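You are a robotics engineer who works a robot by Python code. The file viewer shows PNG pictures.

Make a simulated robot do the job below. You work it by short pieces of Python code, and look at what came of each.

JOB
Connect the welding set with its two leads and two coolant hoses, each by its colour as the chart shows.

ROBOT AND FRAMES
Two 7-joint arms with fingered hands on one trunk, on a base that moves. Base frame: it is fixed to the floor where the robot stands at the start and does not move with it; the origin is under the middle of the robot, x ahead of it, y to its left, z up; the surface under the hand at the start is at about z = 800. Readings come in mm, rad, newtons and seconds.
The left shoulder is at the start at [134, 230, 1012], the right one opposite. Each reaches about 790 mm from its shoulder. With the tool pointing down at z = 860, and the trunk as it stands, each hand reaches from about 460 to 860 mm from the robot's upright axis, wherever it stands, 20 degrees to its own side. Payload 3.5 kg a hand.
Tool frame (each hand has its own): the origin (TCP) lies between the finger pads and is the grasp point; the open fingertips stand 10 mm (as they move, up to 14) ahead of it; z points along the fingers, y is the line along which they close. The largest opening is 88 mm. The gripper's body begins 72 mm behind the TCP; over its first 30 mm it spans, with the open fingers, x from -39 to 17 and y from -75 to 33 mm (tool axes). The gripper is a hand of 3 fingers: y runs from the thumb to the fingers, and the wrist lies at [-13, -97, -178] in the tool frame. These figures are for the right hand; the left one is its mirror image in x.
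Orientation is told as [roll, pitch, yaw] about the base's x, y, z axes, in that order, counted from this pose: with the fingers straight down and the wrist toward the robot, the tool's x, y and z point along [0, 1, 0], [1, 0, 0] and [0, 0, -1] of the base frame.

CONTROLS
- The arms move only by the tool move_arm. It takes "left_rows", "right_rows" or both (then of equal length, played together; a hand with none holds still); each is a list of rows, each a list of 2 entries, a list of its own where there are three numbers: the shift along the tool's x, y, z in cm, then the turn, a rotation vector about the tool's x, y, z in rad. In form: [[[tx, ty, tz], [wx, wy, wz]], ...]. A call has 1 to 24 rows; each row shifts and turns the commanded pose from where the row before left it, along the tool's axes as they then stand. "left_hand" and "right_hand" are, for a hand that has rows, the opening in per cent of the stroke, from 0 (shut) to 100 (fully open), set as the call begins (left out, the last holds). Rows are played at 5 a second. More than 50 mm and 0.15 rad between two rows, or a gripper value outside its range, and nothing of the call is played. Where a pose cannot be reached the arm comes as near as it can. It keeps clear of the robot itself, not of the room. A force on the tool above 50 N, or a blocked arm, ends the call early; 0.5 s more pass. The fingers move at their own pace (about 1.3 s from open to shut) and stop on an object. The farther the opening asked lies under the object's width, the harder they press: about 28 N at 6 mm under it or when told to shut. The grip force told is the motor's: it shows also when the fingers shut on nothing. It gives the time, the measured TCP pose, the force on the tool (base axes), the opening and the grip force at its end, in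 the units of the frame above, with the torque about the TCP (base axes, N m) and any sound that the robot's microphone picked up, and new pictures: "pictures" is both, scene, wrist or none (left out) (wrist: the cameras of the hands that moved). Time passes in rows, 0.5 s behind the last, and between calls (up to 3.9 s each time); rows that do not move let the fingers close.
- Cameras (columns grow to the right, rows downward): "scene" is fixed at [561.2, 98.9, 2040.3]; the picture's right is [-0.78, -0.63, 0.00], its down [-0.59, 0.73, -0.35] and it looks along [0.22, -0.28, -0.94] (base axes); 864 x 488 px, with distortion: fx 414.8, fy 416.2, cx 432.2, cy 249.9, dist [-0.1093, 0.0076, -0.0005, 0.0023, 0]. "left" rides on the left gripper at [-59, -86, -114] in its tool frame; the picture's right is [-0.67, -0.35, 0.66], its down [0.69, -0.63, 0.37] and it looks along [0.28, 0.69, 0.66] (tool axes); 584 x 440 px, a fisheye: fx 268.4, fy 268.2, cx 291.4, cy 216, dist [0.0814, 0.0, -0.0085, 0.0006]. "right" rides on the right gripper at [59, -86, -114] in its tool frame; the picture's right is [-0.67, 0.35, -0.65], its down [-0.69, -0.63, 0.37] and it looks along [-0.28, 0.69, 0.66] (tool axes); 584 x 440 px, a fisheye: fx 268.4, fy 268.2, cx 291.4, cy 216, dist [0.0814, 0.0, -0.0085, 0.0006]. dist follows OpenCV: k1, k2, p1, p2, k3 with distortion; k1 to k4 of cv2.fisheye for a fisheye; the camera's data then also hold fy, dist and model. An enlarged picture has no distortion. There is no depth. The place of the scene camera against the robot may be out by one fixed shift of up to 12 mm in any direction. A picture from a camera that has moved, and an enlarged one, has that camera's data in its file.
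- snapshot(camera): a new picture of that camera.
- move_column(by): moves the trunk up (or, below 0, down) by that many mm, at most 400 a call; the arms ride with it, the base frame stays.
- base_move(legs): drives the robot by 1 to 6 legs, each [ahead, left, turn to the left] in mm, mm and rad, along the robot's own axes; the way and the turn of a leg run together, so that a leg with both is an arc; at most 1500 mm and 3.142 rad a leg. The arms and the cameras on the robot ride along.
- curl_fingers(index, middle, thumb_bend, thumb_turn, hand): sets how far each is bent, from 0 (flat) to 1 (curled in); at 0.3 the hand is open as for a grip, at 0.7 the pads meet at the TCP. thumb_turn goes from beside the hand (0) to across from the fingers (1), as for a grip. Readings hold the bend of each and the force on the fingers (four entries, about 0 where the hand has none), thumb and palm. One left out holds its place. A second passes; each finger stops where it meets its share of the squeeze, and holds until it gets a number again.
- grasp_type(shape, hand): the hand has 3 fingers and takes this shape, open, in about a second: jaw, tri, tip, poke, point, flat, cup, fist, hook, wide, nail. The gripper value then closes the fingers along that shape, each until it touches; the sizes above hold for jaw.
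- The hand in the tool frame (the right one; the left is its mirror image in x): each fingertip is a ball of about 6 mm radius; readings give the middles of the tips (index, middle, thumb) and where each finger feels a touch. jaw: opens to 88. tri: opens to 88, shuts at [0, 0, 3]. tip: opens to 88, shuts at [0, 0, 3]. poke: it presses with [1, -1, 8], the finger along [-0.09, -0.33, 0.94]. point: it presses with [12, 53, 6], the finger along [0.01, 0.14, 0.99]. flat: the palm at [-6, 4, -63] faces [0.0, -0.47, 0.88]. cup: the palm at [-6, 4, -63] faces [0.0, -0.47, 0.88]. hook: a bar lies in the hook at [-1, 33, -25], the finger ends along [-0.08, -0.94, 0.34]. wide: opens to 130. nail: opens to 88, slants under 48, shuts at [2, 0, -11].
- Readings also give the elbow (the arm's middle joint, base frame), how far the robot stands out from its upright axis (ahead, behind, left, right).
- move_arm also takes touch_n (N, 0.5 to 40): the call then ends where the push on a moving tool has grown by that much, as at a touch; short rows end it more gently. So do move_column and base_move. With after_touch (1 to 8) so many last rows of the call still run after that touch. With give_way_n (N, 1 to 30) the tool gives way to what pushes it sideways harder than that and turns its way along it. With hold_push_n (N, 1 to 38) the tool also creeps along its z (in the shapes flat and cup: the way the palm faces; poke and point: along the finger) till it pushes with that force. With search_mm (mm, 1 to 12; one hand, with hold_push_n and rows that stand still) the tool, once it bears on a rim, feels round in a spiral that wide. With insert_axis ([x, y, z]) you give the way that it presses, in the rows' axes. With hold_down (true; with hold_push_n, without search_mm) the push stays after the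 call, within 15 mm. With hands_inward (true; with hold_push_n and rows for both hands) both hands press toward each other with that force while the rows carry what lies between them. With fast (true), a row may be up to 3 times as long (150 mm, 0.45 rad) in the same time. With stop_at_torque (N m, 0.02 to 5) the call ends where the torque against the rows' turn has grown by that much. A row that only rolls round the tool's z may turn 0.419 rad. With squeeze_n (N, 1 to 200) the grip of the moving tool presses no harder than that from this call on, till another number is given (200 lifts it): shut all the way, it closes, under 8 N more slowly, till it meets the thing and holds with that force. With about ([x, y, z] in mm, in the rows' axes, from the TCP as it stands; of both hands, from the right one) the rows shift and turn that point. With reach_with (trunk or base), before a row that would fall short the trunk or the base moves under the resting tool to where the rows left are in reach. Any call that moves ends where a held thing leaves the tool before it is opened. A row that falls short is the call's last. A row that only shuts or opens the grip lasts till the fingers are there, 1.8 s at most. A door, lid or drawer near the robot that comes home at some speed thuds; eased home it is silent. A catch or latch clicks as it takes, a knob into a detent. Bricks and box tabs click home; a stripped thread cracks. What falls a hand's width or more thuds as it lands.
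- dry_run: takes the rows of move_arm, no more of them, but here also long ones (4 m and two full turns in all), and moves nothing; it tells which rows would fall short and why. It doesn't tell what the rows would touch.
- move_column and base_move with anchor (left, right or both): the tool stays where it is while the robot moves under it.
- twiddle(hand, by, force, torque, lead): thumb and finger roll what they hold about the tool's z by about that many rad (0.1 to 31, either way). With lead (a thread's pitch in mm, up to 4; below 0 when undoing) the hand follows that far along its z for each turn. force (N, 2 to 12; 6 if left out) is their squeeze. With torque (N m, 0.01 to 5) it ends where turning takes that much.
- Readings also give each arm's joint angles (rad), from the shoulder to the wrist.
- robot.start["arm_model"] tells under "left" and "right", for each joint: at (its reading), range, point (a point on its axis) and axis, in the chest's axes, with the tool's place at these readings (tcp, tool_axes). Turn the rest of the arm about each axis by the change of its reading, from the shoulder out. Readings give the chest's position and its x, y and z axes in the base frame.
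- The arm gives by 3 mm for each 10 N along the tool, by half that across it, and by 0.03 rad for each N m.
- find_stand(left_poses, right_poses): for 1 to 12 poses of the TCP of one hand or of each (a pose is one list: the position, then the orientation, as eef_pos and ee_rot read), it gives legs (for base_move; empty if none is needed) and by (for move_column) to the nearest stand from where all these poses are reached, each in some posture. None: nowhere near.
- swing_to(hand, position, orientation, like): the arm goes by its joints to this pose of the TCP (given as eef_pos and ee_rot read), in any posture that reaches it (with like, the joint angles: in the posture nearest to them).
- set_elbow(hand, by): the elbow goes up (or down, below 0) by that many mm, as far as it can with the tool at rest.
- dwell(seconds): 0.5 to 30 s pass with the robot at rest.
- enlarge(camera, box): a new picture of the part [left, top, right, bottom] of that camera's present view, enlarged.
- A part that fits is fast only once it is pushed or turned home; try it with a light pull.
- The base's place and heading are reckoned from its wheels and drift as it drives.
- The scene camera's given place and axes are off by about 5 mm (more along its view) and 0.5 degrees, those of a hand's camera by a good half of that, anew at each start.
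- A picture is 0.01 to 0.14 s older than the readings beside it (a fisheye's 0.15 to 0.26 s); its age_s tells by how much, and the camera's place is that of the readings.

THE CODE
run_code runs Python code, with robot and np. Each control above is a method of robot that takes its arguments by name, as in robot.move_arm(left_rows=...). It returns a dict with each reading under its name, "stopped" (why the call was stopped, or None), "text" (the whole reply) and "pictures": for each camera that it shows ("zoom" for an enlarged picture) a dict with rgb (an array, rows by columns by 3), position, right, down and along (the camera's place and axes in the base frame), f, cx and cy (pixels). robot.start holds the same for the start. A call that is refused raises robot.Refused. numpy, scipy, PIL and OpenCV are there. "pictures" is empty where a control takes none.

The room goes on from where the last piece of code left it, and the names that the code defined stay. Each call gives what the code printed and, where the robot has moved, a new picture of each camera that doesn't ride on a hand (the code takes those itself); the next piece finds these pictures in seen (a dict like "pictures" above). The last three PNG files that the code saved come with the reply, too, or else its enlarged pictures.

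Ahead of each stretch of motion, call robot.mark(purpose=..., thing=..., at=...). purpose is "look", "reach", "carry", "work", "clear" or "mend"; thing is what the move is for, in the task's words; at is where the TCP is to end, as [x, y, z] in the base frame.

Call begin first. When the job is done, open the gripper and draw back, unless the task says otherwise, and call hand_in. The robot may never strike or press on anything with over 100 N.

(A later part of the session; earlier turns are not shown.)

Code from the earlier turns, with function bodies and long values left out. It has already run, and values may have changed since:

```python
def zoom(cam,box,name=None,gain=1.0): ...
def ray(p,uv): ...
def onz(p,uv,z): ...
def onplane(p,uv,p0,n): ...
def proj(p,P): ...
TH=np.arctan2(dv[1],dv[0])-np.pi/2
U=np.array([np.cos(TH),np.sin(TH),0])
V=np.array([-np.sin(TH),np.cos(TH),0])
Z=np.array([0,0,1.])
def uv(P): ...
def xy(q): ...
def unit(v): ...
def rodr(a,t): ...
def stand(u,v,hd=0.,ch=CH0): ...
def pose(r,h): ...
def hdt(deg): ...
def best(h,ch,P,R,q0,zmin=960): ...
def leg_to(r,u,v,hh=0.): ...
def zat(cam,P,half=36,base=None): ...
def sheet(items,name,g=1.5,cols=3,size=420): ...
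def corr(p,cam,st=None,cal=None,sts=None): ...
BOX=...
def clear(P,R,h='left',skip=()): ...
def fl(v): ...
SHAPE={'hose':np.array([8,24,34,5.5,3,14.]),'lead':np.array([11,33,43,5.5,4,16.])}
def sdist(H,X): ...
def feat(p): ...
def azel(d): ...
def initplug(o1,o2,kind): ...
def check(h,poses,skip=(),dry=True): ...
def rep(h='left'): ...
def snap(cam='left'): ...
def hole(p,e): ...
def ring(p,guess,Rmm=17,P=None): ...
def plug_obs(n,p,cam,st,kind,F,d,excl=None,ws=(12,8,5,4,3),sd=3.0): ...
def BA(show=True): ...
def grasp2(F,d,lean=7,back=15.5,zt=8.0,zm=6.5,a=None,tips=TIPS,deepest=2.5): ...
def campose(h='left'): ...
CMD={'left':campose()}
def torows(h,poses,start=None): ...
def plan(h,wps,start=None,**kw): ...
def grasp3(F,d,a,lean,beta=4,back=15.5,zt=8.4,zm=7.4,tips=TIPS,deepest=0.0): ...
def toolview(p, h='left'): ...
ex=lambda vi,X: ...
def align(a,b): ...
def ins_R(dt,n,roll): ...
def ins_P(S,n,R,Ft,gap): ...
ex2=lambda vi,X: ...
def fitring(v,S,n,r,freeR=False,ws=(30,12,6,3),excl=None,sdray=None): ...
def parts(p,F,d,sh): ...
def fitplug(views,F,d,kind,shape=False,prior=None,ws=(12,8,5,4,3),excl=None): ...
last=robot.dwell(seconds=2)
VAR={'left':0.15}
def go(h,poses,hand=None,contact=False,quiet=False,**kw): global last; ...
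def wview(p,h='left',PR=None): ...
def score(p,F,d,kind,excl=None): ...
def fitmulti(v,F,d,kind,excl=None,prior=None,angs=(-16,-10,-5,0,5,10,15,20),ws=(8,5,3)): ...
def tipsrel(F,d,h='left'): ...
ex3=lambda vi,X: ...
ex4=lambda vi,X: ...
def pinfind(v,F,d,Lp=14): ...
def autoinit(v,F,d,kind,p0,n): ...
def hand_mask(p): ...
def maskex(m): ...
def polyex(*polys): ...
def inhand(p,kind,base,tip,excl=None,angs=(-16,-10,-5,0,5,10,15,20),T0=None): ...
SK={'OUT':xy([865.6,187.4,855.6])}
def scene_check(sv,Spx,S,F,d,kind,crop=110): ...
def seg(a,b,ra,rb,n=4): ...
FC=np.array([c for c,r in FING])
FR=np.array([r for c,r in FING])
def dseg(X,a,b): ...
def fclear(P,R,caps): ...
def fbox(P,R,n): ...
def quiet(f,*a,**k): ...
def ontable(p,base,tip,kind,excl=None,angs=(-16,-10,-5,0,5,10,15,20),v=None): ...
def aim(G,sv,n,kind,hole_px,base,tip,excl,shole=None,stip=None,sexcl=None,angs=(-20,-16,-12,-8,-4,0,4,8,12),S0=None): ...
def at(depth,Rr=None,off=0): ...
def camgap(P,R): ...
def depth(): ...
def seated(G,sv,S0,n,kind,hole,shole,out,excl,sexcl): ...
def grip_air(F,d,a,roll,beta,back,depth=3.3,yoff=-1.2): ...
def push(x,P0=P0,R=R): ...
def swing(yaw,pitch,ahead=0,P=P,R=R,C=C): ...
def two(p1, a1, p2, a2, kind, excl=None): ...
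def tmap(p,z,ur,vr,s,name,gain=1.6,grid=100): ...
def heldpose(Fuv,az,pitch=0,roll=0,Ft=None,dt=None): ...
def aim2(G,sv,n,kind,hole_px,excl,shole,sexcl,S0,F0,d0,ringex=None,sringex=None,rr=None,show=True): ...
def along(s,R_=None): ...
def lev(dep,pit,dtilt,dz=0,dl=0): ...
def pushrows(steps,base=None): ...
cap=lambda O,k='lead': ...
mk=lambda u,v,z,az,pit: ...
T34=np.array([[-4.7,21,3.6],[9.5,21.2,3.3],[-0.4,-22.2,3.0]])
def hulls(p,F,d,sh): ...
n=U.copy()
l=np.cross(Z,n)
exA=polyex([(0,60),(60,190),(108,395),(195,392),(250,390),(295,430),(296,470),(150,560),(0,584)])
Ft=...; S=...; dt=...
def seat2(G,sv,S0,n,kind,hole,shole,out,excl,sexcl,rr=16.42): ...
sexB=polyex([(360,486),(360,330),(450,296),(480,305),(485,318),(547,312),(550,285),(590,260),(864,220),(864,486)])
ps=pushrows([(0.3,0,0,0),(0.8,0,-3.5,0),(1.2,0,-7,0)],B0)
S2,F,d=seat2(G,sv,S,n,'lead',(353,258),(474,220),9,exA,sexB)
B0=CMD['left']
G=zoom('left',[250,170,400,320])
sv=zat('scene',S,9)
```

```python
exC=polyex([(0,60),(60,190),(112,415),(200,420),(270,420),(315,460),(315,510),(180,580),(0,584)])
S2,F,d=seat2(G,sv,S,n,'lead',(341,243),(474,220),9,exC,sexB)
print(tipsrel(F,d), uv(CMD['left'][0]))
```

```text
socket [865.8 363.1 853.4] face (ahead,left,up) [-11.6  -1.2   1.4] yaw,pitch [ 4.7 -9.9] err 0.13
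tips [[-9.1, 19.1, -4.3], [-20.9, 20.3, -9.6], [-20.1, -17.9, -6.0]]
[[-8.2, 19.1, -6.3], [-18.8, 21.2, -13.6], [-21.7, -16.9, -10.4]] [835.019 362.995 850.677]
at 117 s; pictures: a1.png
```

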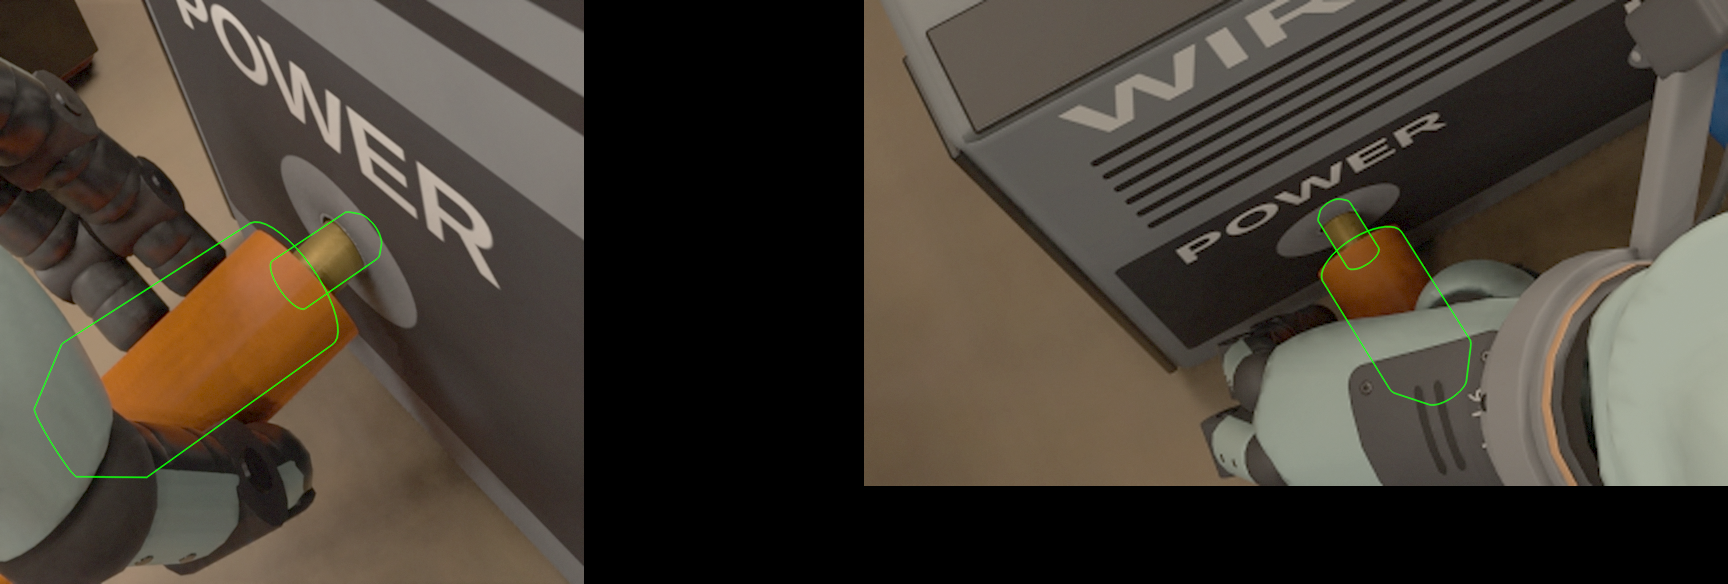

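```python
def seat2(G,sv,S0,n,kind,hole,shole,out,excl,sexcl,rr=16.42,inits=((0,0),(5,7),(-5,7),(0,-5))):
    Pm=(campose()[0]+pose(last,'left')[0])/2; R=pose(last,'left')[1]; v=wview(G,PR=(Pm,R)); o=np.array(v['position']); l=np.cross(Z,n)
    S1=o+ray(v,hole)[0]*np.linalg.norm(S0-o); Hs=hulls(v,S1-n*out,n,SHAPE[kind])
    S2,_,e=fitring(v,S1,n,rr,ws=(10,6,4,3),excl=lambda X:(sdist(Hs[0],X)<6)|(sdist(Hs[1],X)<6))
    views=[v]
    if sv is not None:
        vs=corr(sv,'scene'); vs['position']=vs['position']-(onplane(vs,shole,S2,vs['along'])-S2); views.append(vs)
    ex=lambda vi,X:(excl if vi==0 else sexcl)(0,X)|(((proj(views[vi],S2-n*1.5)[0]-X)@unit(np.diff(proj(views[vi],[S2-n*10,S2]),axis=0)[0])<0)&(out>3))
    cand=[]
    for yw,pt in inits:
        d0=unit(n+l*np.tan(np.radians(yw))+Z*np.tan(np.radians(pt)))
        F,d,_,ims,e=fitplug(views,S2-d0*out,d0,kind,excl=ex,ws=(8,6,4,3,3),prior=lambda F_,d_:np.array([(F_+d_*out-S2)@l,(F_+d_*out-S2)[2]])/0.15)
        cand.append((score(v,F,d,kind,ex),F,d,ims,e))
    print([round(c[0]) for c in cand]); _,F,d,ims,e=max(cand,key=lambda c:c[0])
    print('socket',uv(S2).round(1),'face (ahead,left,up)',np.array([(F-S2)@n,(F-S2)@l,(F-S2)[2]]).round(1),'yaw,pitch',np.degrees([np.arcsin(d@l),np.arcsin(d[2])]).round(1),'err',round(e,2))
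    T_=Pm+np.array(last['left_fingertips'])@R.T-F; up=unit(Z-d*(d@Z)); print('tips (plug axes)',np.c_[T_@d,T_@np.cross(up,d),T_@up].round(1).tolist())
    sheet(ims,'a1.png',1.8); return S2,F,d
S2,F,d=seat2(G,sv,S,n,'lead',(341,243),(474,220),9,exC,sexB)
```

```text
[27, 140, 23, 32]
socket [865.8 363.1 853.4] face (ahead,left,up) [-8.5 -0.8 -1.1] yaw,pitch [4.5 6.8] err 0.11
tips (plug axes) [[-10.8, 19.6, -0.5], [-23.0, 21.8, -4.4], [-24.8, -16.4, -0.6]]
at 117 s; pictures: a1.png
```

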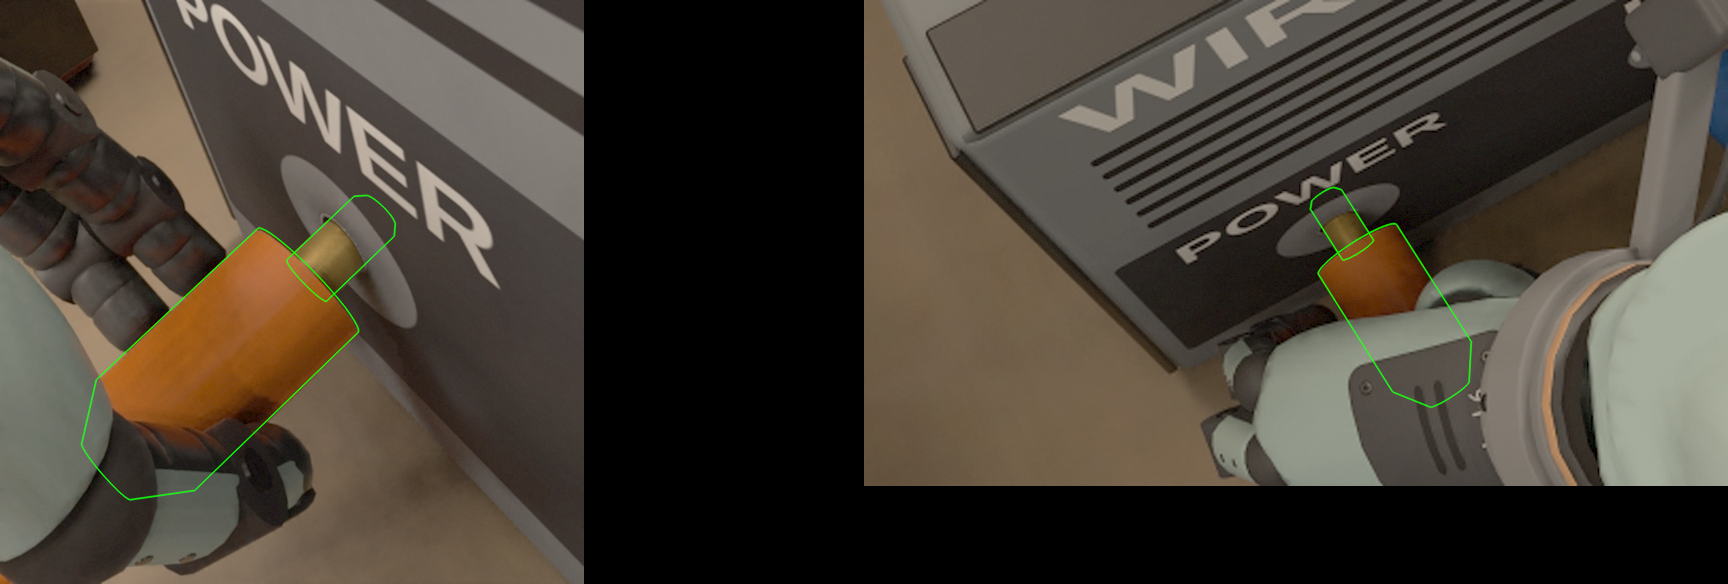

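```python
B0=CMD['left']; gc=B0[1].T@(F-d*21-B0[0]); print(gc,camgap(*pushrows([(12,-1,3,1)],B0)[0]))
go('left',pushrows([(0,0,0,0)],B0),hand=0,contact=True,squeeze_n=7)
go('left',pushrows([(0.3,0,1.8,0),(0.8,0,3.6,0)],B0),contact=True)
G=zoom('left',[250,170,400,320]); sv=zat('scene',S,9); sheet([G,sv],'b.png',1.8)
Pm=(campose()[0]+pose(last,'left')[0])/2; hp=proj(wview(G,PR=(Pm,pose(last,'left')[1])),S2)[0]; print(hp)
S2,F,d=seat2(G,sv,S,n,'lead',hp,(474,220),8.5,exA,sexB)
```

```text
[-1.307 -2.063  1.563] 16.2
t 118.0 stopped: None | tcp [836.5 364.  850.6] F [-1.3  1.  -0.1] gap 15.1 grip 5.3
   tips [[-4.9, 14.1, 4.2], [9.3, 7.2, 4.0], [0.2, -21.1, 3.8]] ff [0.8, 1.5, 0.0, 0.1, 1.1, 0.0] q [2.108, 1.323, -1.993, 1.37, -2.325, 1.286, -1.279] elbow [ 460.  345. 1088.]
    left_mean force : [0.13, 0.15, 0.3]
    left_touch : [[-6.5, 8.9, 3.7], [7.7, 4.2, 1.7], [0.9, -15.9, 1.5]]
    right_mean force : [0.04, -0.09, -0.14]
    left joints allow a turn about the tool's z of : [2.618, -1.047]
   miss [1.4 1.  0.4] [ 0.06  0.1  -0.23]
t 118.7 stopped: None | tcp [835.8 364.4 852.9] F [-2.6 -0.9 -2.5] gap 13.3 grip 7.5
   tips [[-4.0, 12.0, 3.3], [9.8, 8.1, 3.1], [-0.7, -20.2, 2.9]] ff [4.5, 1.8, 0.1, 0.1, 7.3, 0.0] q [2.112, 1.325, -1.991, 1.368, -2.321, 1.288, -1.288] elbow [ 459.  343. 1093.]
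    left_touch : [[-5.4, 8.6, 3.8], [7.8, 4.6, 1.3], [1.2, -16.0, 1.6]]
    left joints allow a turn about the tool's z of : [2.618, -1.047]
   miss [ 1.1  1.8 -0.9] [ 0.06  0.1  -0.23]
[349.553 253.887]
[36, 137, 35, 30]
socket [866.  364.  854.7] face (ahead,left,up) [-8.7 -1.2 -0.5] yaw,pitch [6.5 3.7] err 0.12
tips (plug axes) [[-11.9, 14.5, -1.2], [-25.4, 14.2, -6.1], [-23.9, -15.6, -1.6]]
at 119 s; pictures: scene, b.png, a1.png
```

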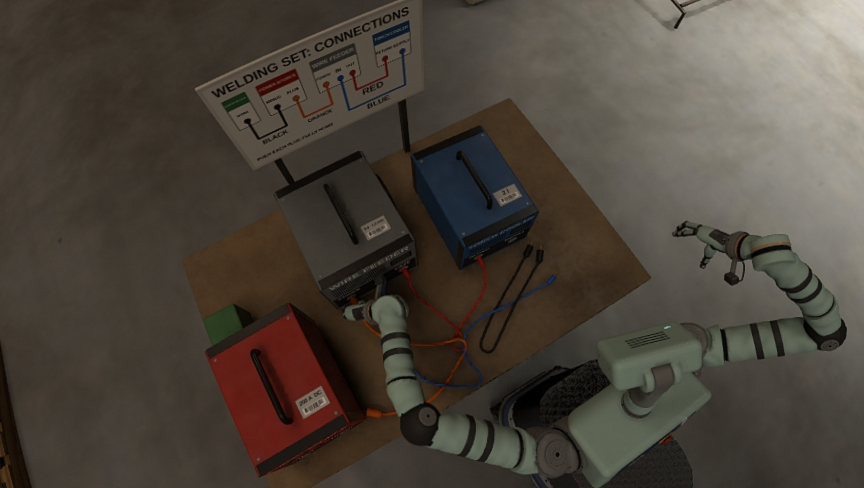

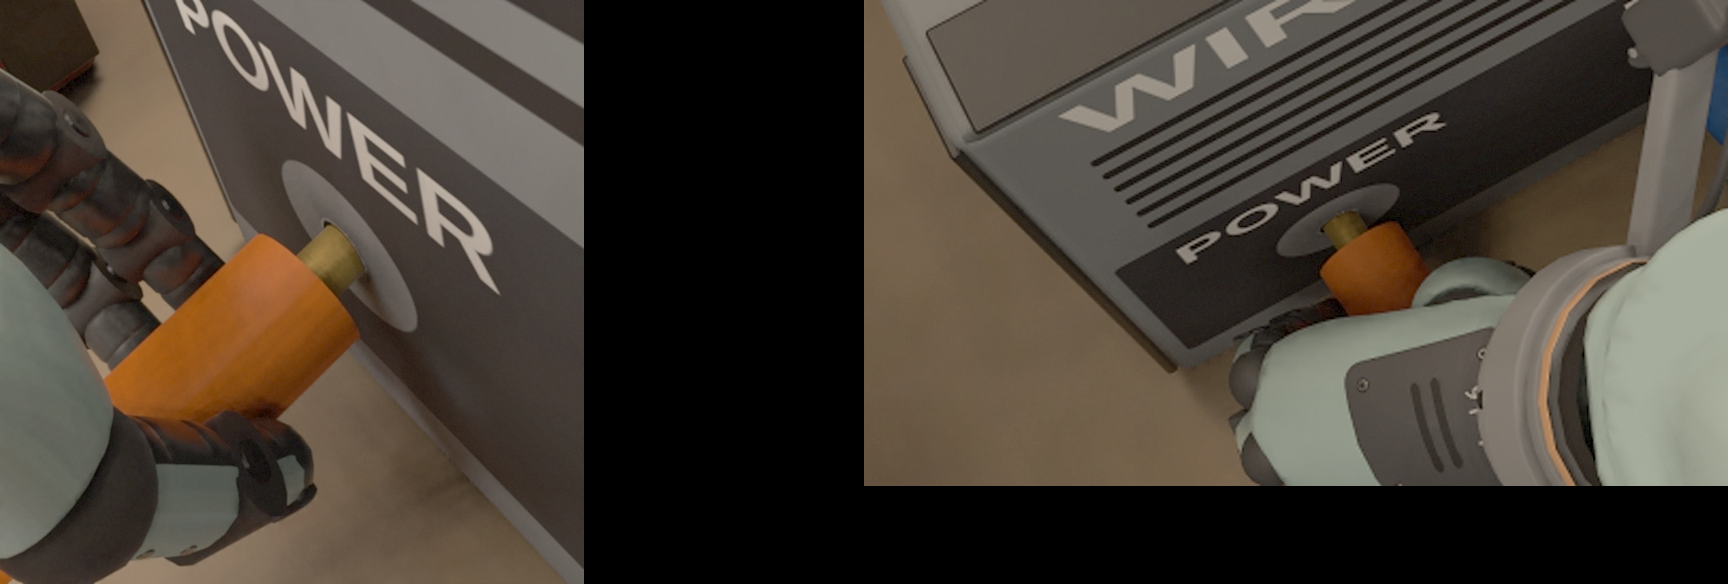

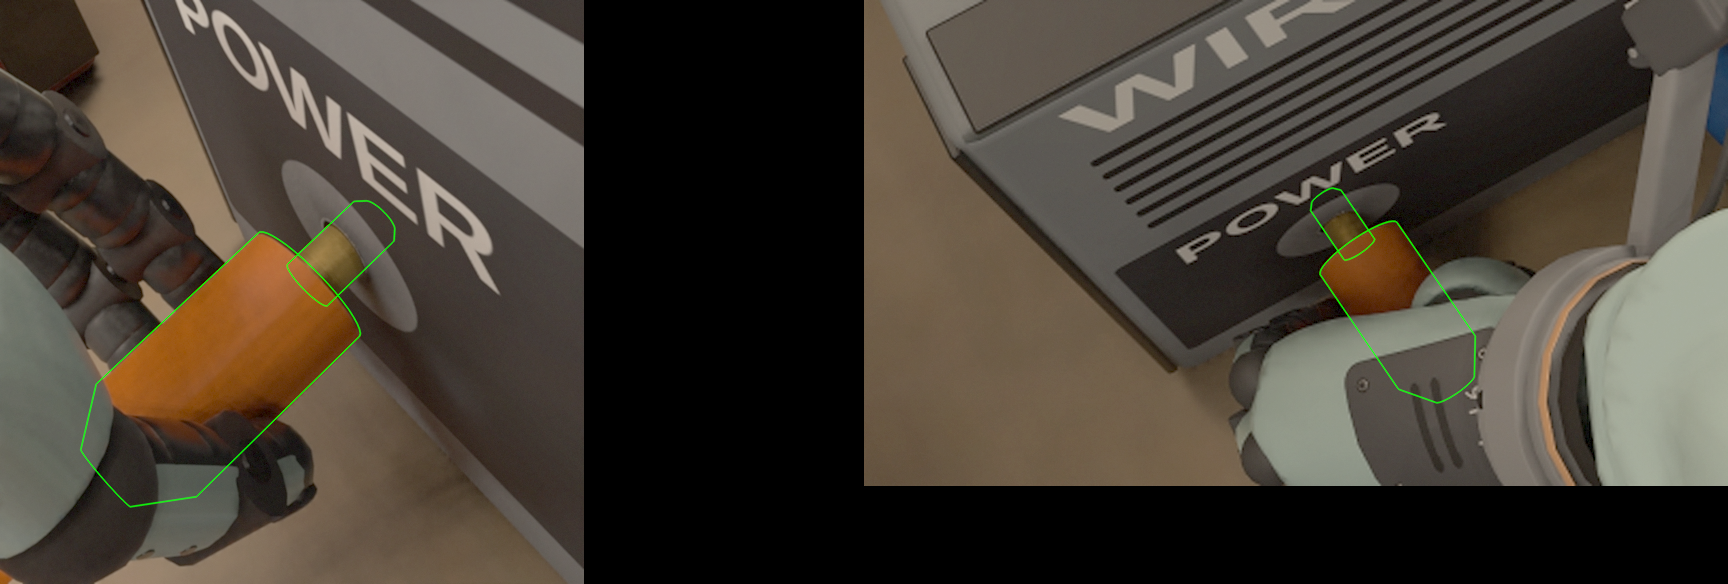

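```python
B0=CMD['left']; gc=B0[1].T@(F-d*21-B0[0])
st=[(0.3,1.5,1.2,0),(0.8,3,2,0)]+[(0.8+2.5*k,3-0.25*k,2-0.2*k,0.15*k) for k in range(1,8)]
ps=pushrows(st,B0); print([camgap(*p) for p in ps])
go('left',ps,hand=0,contact=True,touch_n=23,squeeze_n=20)
if not last['stopped']: CMD['left']=ps[-1]
G=zoom('left',[250,170,400,320]); sv=zat('scene',S,9); sheet([G,sv],'b.png',1.8)
```

```text
[28.6, 28.1, 25.4, 22.7, 19.9, 17.2, 14.5, 11.8, 9.0]
t 120.7 stopped: None | tcp [850.2 367.5 854.8] F [-18.5   1.5  -2.9] gap 11.2 grip 20.3
   tips [[-1.2, 9.6, 3.1], [9.9, 7.3, 2.9], [4.2, -18.8, 2.0]] ff [13.9, 9.5, 0.0, 0.0, 19.7, 0.0] q [2.086, 1.26, -1.977, 1.255, -2.279, 1.286, -1.325] elbow [ 476.  332. 1088.]
    left_touch : [[-0.9, 6.9, 2.2], [8.0, 3.6, 2.1], [4.9, -16.7, 2.2]]
    left joints allow a turn about the tool's z of : [2.443, -0.873]
    heard : snap
   miss [-3.9  2.9  0.5] [-0.03  0.41  0.15]
at 121 s; pictures: scene, b.png
```

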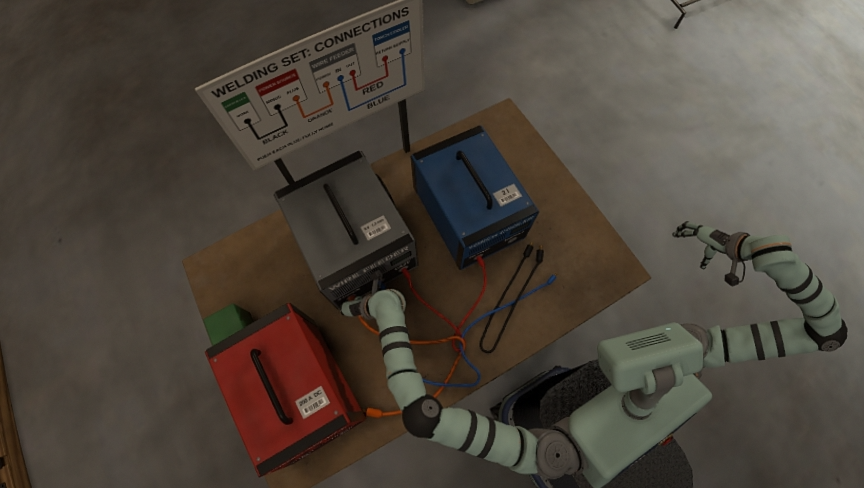

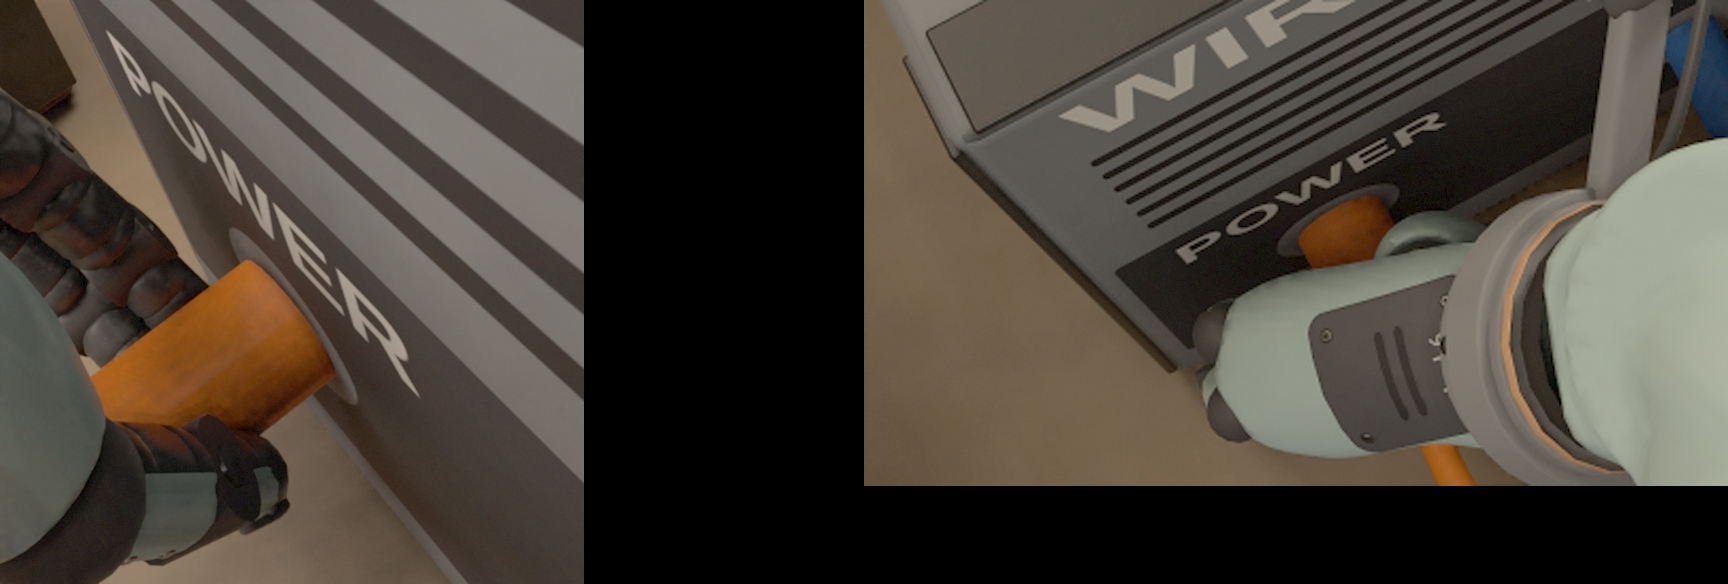

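```python
robot.mark(purpose='work',thing='light pull on the orange plug in POWER',at=fl(CMD['left'][0]-n*14))
ps=pushrows([(13,1.8,0.9,0.7),(8,2.3,1,0.4),(4,2.6,1,0.2),(4,2.6,1,0.2),(4,2.6,1,0.2)],B0)
go('left',ps,contact=True); CMD['left']=ps[-1]
G=zoom('left',[250,170,400,320]); sv=zat('scene',S,9); sheet([G,sv],'b.png',1.8)
z1=zoom('scene',[280,300,600,480]); sheet([z1],'c.png',1.7)
so=zat('scene',xy([535,450,810]),22); sheet([so],'d.png',1.9)
```

```text
t 122.0 stopped: None | tcp [843.6 366.5 854.2] F [ 6.6  0.9 -3.7] gap 9.7 grip 19.8
   tips [[-5.5, 11.0, 4.2], [9.4, 7.1, 3.3], [-1.1, -18.1, 3.0]] ff [15.3, 4.9, 0.0, 0.0, 19.4, 0.1] q [2.105, 1.311, -1.981, 1.33, -2.304, 1.286, -1.306] elbow [ 466.  343. 1089.]
    left_mean force : [5.72, -1.07, -2.68]
    left_touch : [[-7.2, 8.1, 3.1], [8.2, 3.9, 1.6], [-0.7, -14.5, 2.1]]
    right_mean force : [-0.3, -0.31, 0.0]
    left joints allow a turn about the tool's z of : [2.618, -0.873]
   miss [ 4.3  0.9 -1.2] [-0.39  0.36 -0.09]
at 122 s; pictures: scene, b.png, c.png, d.png
```

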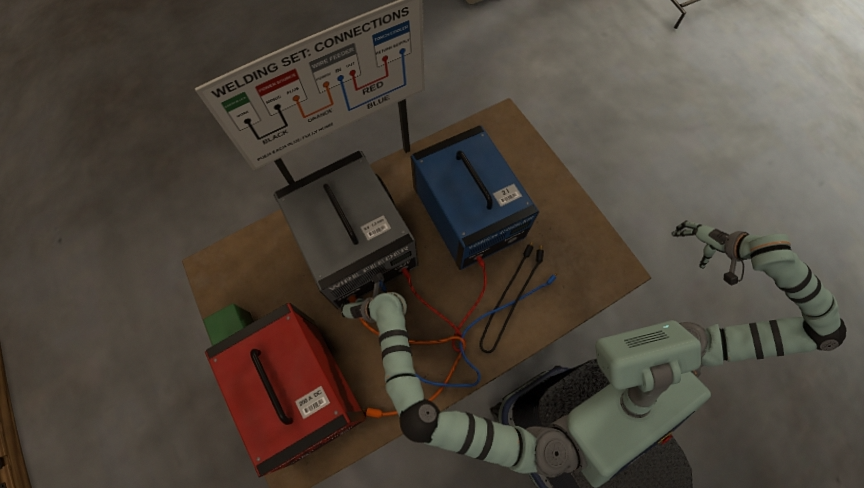

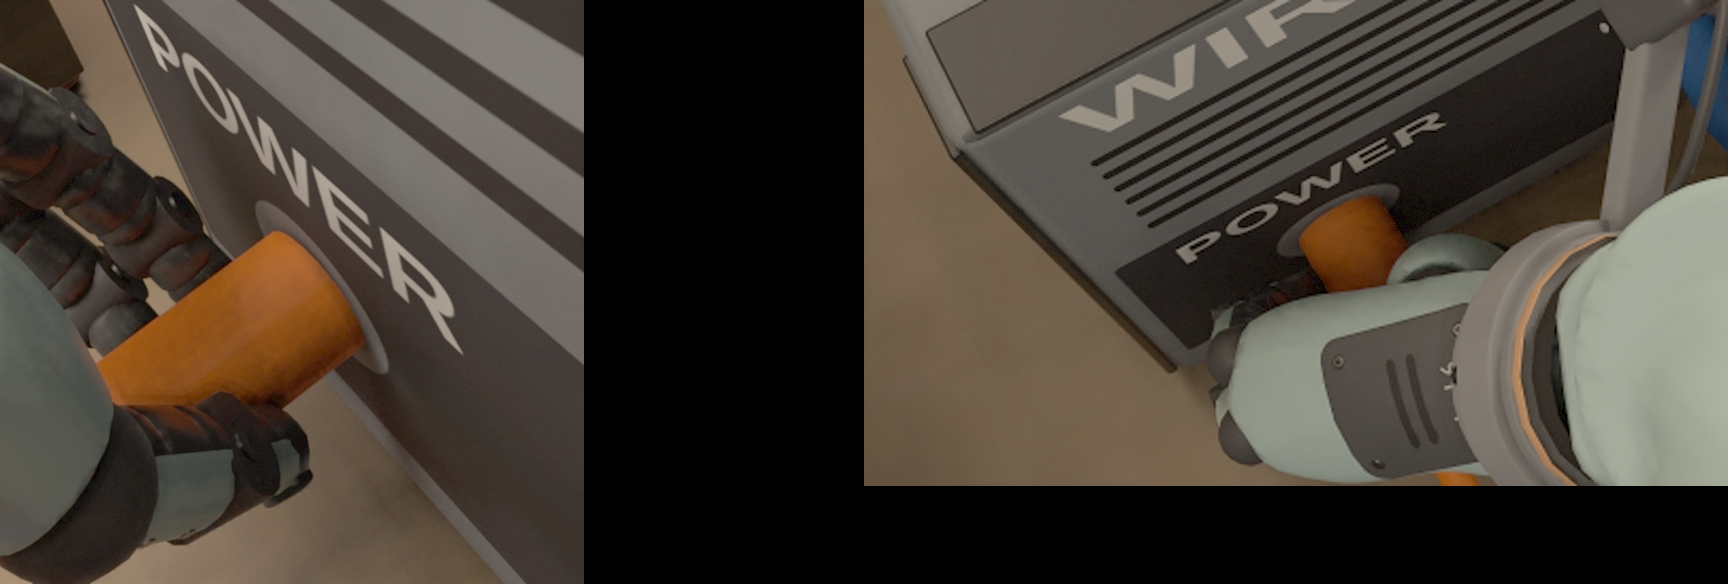

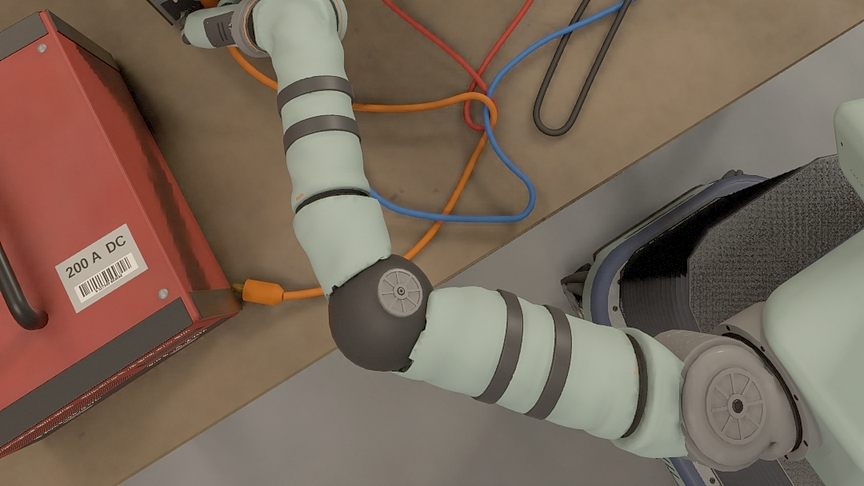

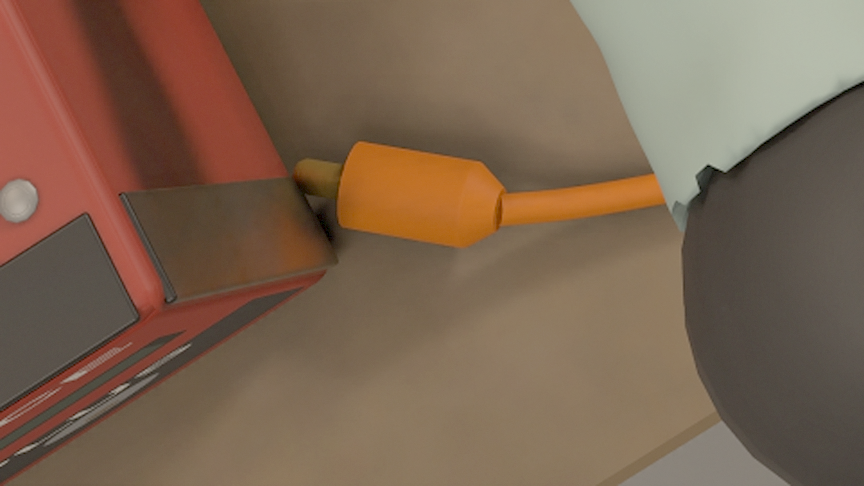

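```python
SK['POWER']=S.copy()
vs=corr(so,'scene'); F=onz(vs,(350,185),811); d=unit(onz(vs,(298,175),806)-F)
F2,d2,sh,ims,e=fitplug([vs],F,d,'lead',ws=(14,10,6,4,3),prior=lambda F_,d_:np.array([(F_[2]-811)/0.05])); print(uv(F2).round(1),azel(d2),e)
O2=(F2-V*3,d2)
for px,z in (((337,262),806),((290,177),806),((326,272),806)): print(uv(onz(vs,px,z)).round(1))
fz=zat('scene',xy([540,600,900]),40); sheet([ims[0],fz],'a1.png',1.9)
Pg,Rg=grasp3(*O2,36,3,beta=4,back=22,zt=8.3,zm=7.2,tips=T34,deepest=-0.5); print(clear(Pg,Rg,skip=('table',)))
X=uv(Pg+FC@Rg.T); b=np.array(BOX['power'],float); print('fingers to box',(np.linalg.norm(np.maximum(0,np.maximum(b[:,0]-X,X-b[:,1])),axis=1)-FR).min())
P,R=CMD['left']
wps=[(P+Z*22-n*8,R),(P+Z*70-n*70+l*5,rodr(Z,np.radians(5))@R),(Pg+Z*90+U*30-V*25,Rg),(Pg+Z*45,Rg)]
ps=plan('left',wps,vmax=45,wmax=0.14,blend=50); check('left',ps+[(Pg,Rg)])
Sp=xy([540,535,855]); npw=hdt(1.8)
for tilt in (22,30):
  for roll in (-5,0,8):
    dt_=np.array([-np.cos(np.radians(tilt)),0.07,np.sin(np.radians(tilt))]); dt_=unit(dt_); Ft_=np.array([0,0,2.])+dt_*22
    Rn_=ins_R(dt_,npw,roll); pp=[ps[-1],(Pg,Rg),(Pg+Z*45-U*30,Rg),(ins_P(Sp,npw,Rn_,Ft_,30),Rn_),(ins_P(Sp,npw,Rn_,Ft_,-5),Rn_)]
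    print(tilt,roll,robot.dry_run(left_rows=torows('left',ps+pp[1:]))['text'].split('\n')[0][:300])
```

```text
[560.5 475.7 811. ] (51.5, -9.2) 0.12976334047664012
[545.  488.8 806. ]
[570.6 490.3 806. ]
[544.3 492.5 806. ]
depth -0.5 tip z [14.   7.9 10.4] rel [[-14.6, 20.5, 0.7], [-26.2, 22.1, -7.4], [-21.5, -22.1, -4.1]]
(2.8, 'power', 0)
fingers to box 0.9531534125230792
12 rows; least clearance (1.2, 'table', 1, 11) | left hand would fall short: row 11 (row 11: joint 3, 5 at its end (1 is at the shoulder); short by 19.0 mm and 0.0 rad; another posture of the arm reaches the last pose; with reach_with the robot looks for a place from which the rows are in reach)
22 -5 left hand would fall short: row 11 (row 11: joint 3, 5 at its end (1 is at the shoulder); short by 19.0 mm and 0.0 rad; another posture of the arm reaches the last pose; with reach_with the robot looks for a place from which the rows are in reach)
22 0 left hand would fall short: row 11 (row 11: joint 3, 5 at its end (1 is at the shoulder); short by 19.0 mm and 0.0 rad; another posture of the arm reaches the last pose; with reach_with the robot looks for a place from which the rows are in reach)
22 8 left hand would fall short: row 11 (row 11: joint 3, 5 at its end (1 is at the shoulder); short by 19.0 mm and 0.0 rad; another posture of the arm reaches the last pose; with reach_with the robot looks for a place from which the rows are in reach)
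30 -5 left hand would fall short: row 11 (row 11: joint 3, 5 at its end (1 is at the shoulder); short by 19.0 mm and 0.0 rad; another posture of the arm reaches the last pose; with reach_with the robot looks for a place from which the rows are in reach)
30 0 left hand would fall short: row 11 (row 11: joint 3, 5 at its end (1 is at the shoulder); short by 19.0 mm and 0.0 rad; another posture of the arm reaches the last pose; with reach_with the robot looks for a place from which the rows are in reach)
30 8 left hand would fall short: row 11 (row 11: joint 3, 5 at its end (1 is at the shoulder); short by 19.0 mm and 0.0 rad; another posture of the arm reaches the last pose; with reach_with the robot looks for a place from which the rows are in reach)
at 122 s; pictures: scene, a1.png
```

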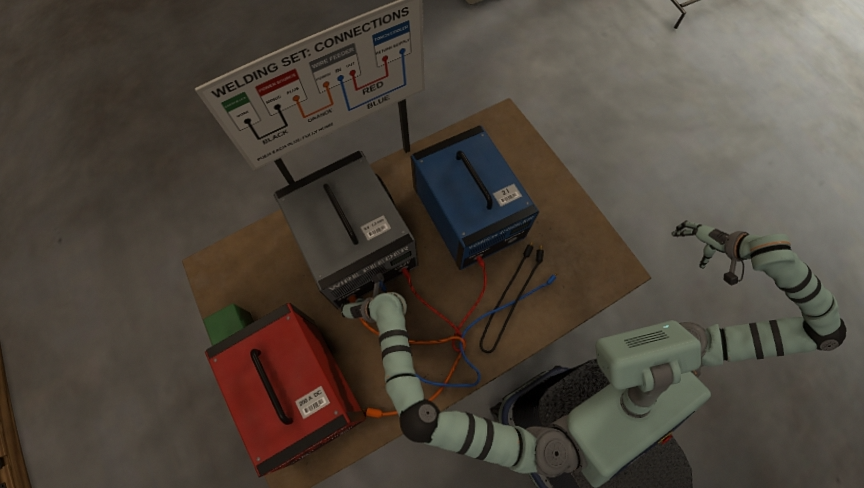

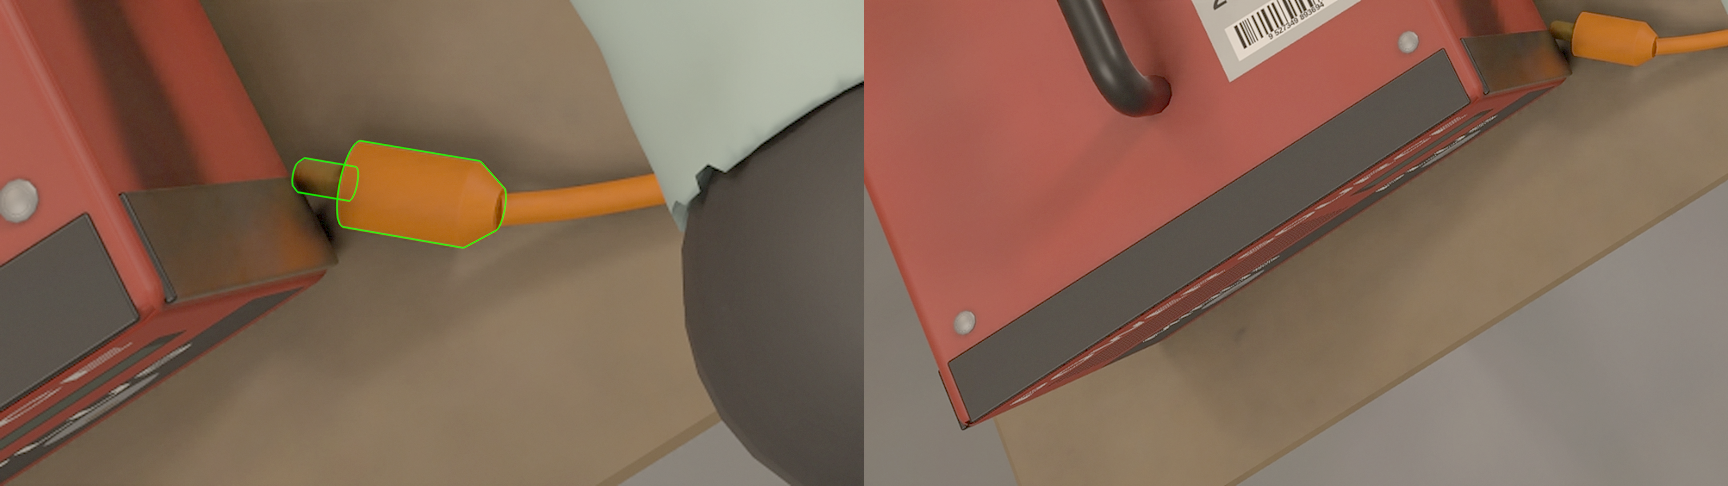

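```python
import io,contextlib,time
def quiet(f,*a,**k):
    with contextlib.redirect_stdout(io.StringIO()): return f(*a,**k)
def inspose(S_,n_,tilt,yawin=5,roll=0,gap=0,back=22):
    dt_=unit(np.array([-np.cos(np.radians(tilt)),np.tan(np.radians(yawin)),np.sin(np.radians(tilt))])); Ft_=np.array([0,0,2.])+dt_*back
    R_=ins_R(dt_,n_,roll); return ins_P(S_,n_,R_,Ft_,gap),R_
K2=mk(718,-221,811,-35,0); K1=mk(744,-200,811,-47,0)
PO={'O2':(Pg,Rg),'PLUS':inspose(Sp,npw,26,gap=25),'K2':quiet(grasp3,*K2,32,4,back=22,tips=T34),'MINUS':inspose(xy([536,665,855]),npw,26,gap=25),'SUP':inspose(xy([780,-147,855]),hdt(-2.8),20,back=17)}
q0=np.array(last['left_joint angles'])
t0=time.time(); tab=[]
for u in (60,128):
  for v in (-300,-200,-100,0,150):
    for hh in (-25,0,25):
        ch=stand(u,v,np.radians(hh)); row=[]
        for k,(P_,R_) in PO.items():
            b=best('left',ch,P_,R_,q0); row.append(round(b[0],2) if b else None)
        print(u,v,hh,row)
print(time.time()-t0)
```

```text
60 -300 -25 [np.float64(0.47), None, np.float64(0.0), None, np.float64(0.41)]
60 -300 0 [np.float64(0.5), np.float64(0.59), np.float64(0.32), None, np.float64(0.6)]
60 -300 25 [None, np.float64(0.73), np.float64(0.54), None, None]
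60 -200 -25 [np.float64(0.28), np.float64(-0.0), np.float64(0.21), None, np.float64(0.49)]
60 -200 0 [np.float64(0.33), np.float64(0.36), np.float64(0.45), np.float64(0.44), np.float64(0.64)]
60 -200 25 [np.float64(0.51), np.float64(0.65), np.float64(0.26), np.float64(0.23), None]
60 -100 -25 [np.float64(0.22), np.float64(-0.17), np.float64(0.35), np.float64(0.05), np.float64(0.55)]
60 -100 0 [np.float64(0.3), np.float64(0.26), np.float64(0.54), np.float64(0.4), None]
60 -100 25 [np.float64(0.5), np.float64(0.46), None, np.float64(0.75), None]
60 0 -25 [np.float64(0.27), np.float64(-0.32), np.float64(0.48), np.float64(-0.11), np.float64(0.57)]
60 0 0 [np.float64(0.36), np.float64(0.21), np.float64(0.17), np.float64(0.26), None]
60 0 25 [np.float64(0.52), np.float64(0.35), None, np.float64(0.49), None]
60 150 -25 [np.float64(0.17), np.float64(-0.35), None, np.float64(-0.35), None]
60 150 0 [np.float64(0.51), np.float64(-0.07), None, np.float64(0.15), None]
60 150 25 [np.float64(0.6), np.float64(0.3), None, np.float64(0.35), None]
128 -300 -25 [np.float64(0.3), None, np.float64(-0.1), None, np.float64(0.33)]
128 -300 0 [np.float64(0.39), np.float64(0.42), np.float64(0.26), None, np.float64(0.55)]
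128 -300 25 [np.float64(0.5), np.float64(0.94), np.float64(0.47), None, np.float64(0.45)]
128 -200 -25 [np.float64(0.12), np.float64(-0.17), np.float64(0.15), None, np.float64(0.49)]
128 -200 0 [np.float64(0.26), np.float64(0.18), np.float64(0.45), np.float64(0.4), np.float64(0.61)]
128 -200 25 [np.float64(0.44), np.float64(0.59), np.float64(0.37), np.float64(0.77), None]
128 -100 -25 [np.float64(0.05), np.float64(-0.33), np.float64(0.4), np.float64(-0.11), np.float64(0.58)]
128 -100 0 [np.float64(0.09), np.float64(0.05), np.float64(0.54), np.float64(0.23), np.float64(0.56)]
128 -100 25 [np.float64(0.43), np.float64(0.35), np.float64(0.02), np.float64(0.7), None]
128 0 -25 [np.float64(0.09), np.float64(-0.53), np.float64(0.48), np.float64(-0.28), np.float64(0.6)]
128 0 0 [np.float64(0.24), np.float64(0.02), np.float64(0.29), np.float64(0.07), None]
128 0 25 [np.float64(0.5), np.float64(0.24), None, np.float64(0.41), None]
128 150 -25 [np.float64(-0.07), np.float64(-0.67), np.float64(0.38), np.float64(-0.57), None]
128 150 0 [np.float64(0.28), np.float64(-0.31), None, np.float64(-0.03), None]
128 150 25 [np.float64(0.62), np.float64(0.05), None, np.float64(0.2), None]
7.646303176879883
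at 122 s; pictures: none, as the robot has not moved
```

```python
PO['BL']=quiet(grasp3,*mk(590,-235,807.5,-75,0),15,4,back=16); PO['K1']=quiet(grasp3,*K1,32,4,back=22,tips=T34)
res=[]
for u in (90,128,150):
  for v in (-240,-210,-180):
    for hh in (5,11,17):
        ch=stand(u,v,np.radians(hh)); row=[]
        for k,(P_,R_) in PO.items():
            b=best('left',ch,P_,R_,q0); row.append(round(float(b[0]),2) if b else -9)
        res.append((min(row),u,v,hh,row))
for r in sorted(res,reverse=True)[:12]: print(r)
```

```text
(0.39, 128, -210, 17, [0.39, 0.61, 0.48, 0.66, 0.42, 0.43, 0.46])
(0.39, 90, -210, 11, [0.39, 0.56, 0.5, 0.57, 0.49, 0.43, 0.46])
(0.36, 150, -240, 17, [0.37, 0.59, 0.46, 0.37, 0.58, 0.36, 0.4])
(0.35, 150, -210, 17, [0.35, 0.54, 0.45, 0.67, 0.48, 0.4, 0.45])
(0.34, 90, -180, 11, [0.38, 0.52, 0.52, 0.8, 0.34, 0.46, 0.49])
(0.34, 90, -210, 5, [0.34, 0.4, 0.46, 0.49, 0.64, 0.4, 0.39])
(0.33, 150, -180, 17, [0.33, 0.51, 0.47, 0.76, 0.37, 0.41, 0.46])
(0.33, 128, -210, 11, [0.33, 0.44, 0.48, 0.6, 0.61, 0.38, 0.41])
(0.32, 90, -180, 5, [0.32, 0.36, 0.48, 0.62, 0.6, 0.43, 0.44])
(0.31, 128, -180, 11, [0.31, 0.41, 0.48, 0.64, 0.51, 0.43, 0.44])
(0.3, 128, -240, 17, [0.41, 0.66, 0.48, 0.3, 0.52, 0.37, 0.43])
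(0.27, 150, -210, 11, [0.27, 0.38, 0.46, 0.59, 0.63, 0.34, 0.4])
at 122 s; pictures: none, as the robot has not moved
```

```python
P,R=CMD['left']; P=P+n*4
end=(xy([770,365,915]),R)
robot.mark(purpose='clear',thing='orange lead plug in POWER',at=fl(end[0]))
ps=[(P,R),(P,R)]+plan('left',[(P+Z*26-n*10,R),end],vmax=40,blend=40,start=(P,R)); check('left',ps)
go('left',ps,hand=36)
robot.mark(purpose='reach',thing='second plug of the orange lead',at=fl(Pg))
leg=leg_to(last,110,-205,np.radians(13)); print(leg)
last=robot.base_move(legs=[leg]); rep(); print(last['robot x, y, heading'],uv([*last['robot x, y, heading'][:2],0]),np.degrees(last['robot x, y, heading'][2]-TH))
Pc,R=campose(); CMD['left']=((Pc+pose(last,'left')[0])/2,R); VAR['left']=0.35
w=snap('left'); sheet([w],'w.png',1.5)
```

```text
6 rows; least clearance (6.5, 'feeder', 0, 0) | every row is in reach
t 123.8 stopped: None | tcp [773.2 365.9 917.3] F [-0.7 -0.5 -0.3] gap 32.9 grip 0.1
   tips [[-5.1, 21.7, 2.6], [8.6, 22.0, 2.7], [0.7, -23.6, 2.1]] ff [0.0, 0.0, 0.0, 0.0, 0.0, 0.0] q [2.328, 1.555, -2.021, 1.662, -2.41, 1.504, -1.386] elbow [ 400.  378. 1118.]
    left joints allow a turn about the tool's z of : [1.222, -1.92]
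   miss [3.  1.3 1.9] [-0.16  0.29 -0.26]
[-30.659167477763, -102.8589898255764, 0.21649002777652107]
t 125.6 stopped: None | tcp [643.9 383.2 916. ] F [0.  1.  0.7] gap 32.9 grip 0.0
   tips [[-5.1, 21.7, 2.6], [8.6, 22.0, 2.7], [0.7, -23.6, 2.1]] ff [0.0, 0.0, 0.0, 0.0, 0.1, 0.1] q [2.327, 1.555, -2.021, 1.662, -2.41, 1.503, -1.386] elbow [ 273.  321. 1115.]
[26.5, -229.3, -0.151] [ 107.911 -204.049    0.   ] 12.62814879948267
at 126 s; pictures: scene, w.png
```

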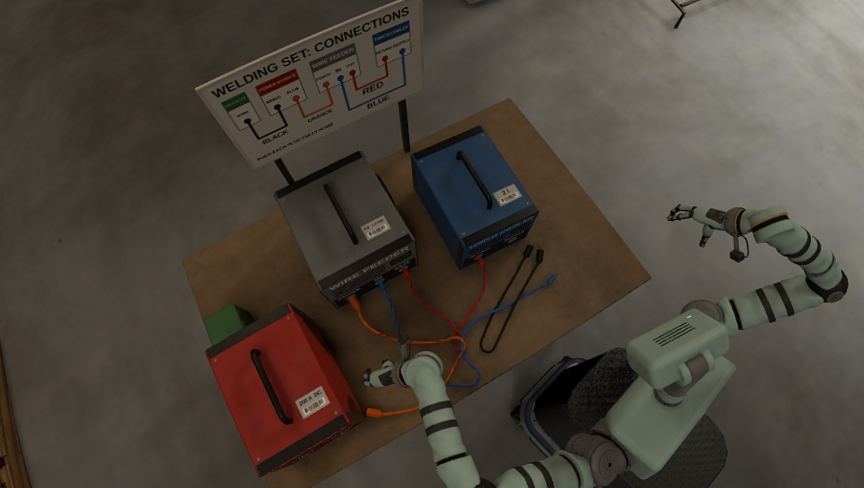

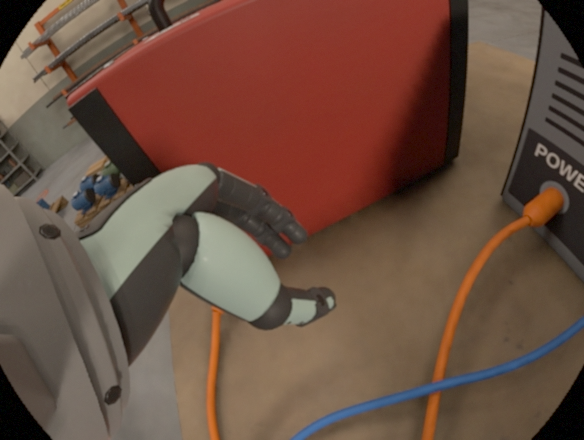

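```python
BOX['power']=((540,866),(484,724),(800,1058))
pre=(Pg+Z*42-V*16-U*4,Rg)
ps=plan('left',[pre],vmax=40,blend=40); c,t=check('left',ps+[(Pg,Rg)]); assert 'every row' in t
go('left',ps)
w=snap('left'); g=zat('left',O2[0]-O2[1]*8,70,base=w); so=zat('scene',xy([545,465,810]),16); sheet([g,so],'a1.png',1.8); sheet([w],'w.png',1.5)
```

```text
8 rows; least clearance (1.2, 'table', 1, 7) | every row is in reach
t 127.5 stopped: None | tcp [542.3 439.6 856.2] F [-1.1 -0.2  0.2] gap 32.9 grip 0.1
   tips [[-5.1, 21.7, 2.6], [8.6, 22.0, 2.7], [0.7, -23.6, 2.1]] ff [0.0, 0.1, 0.0, 0.0, 0.1, 0.0] q [2.25, 1.532, -2.154, 1.656, -2.571, 1.99, -0.955] elbow [ 286.  322. 1106.]
    left joints allow a turn about the tool's z of : [0.698, -3.491]
   miss [-0.6 -0.5 -0.1] [-0.16 -0.03  0.01]
at 127 s; pictures: scene, a1.png, w.png
```

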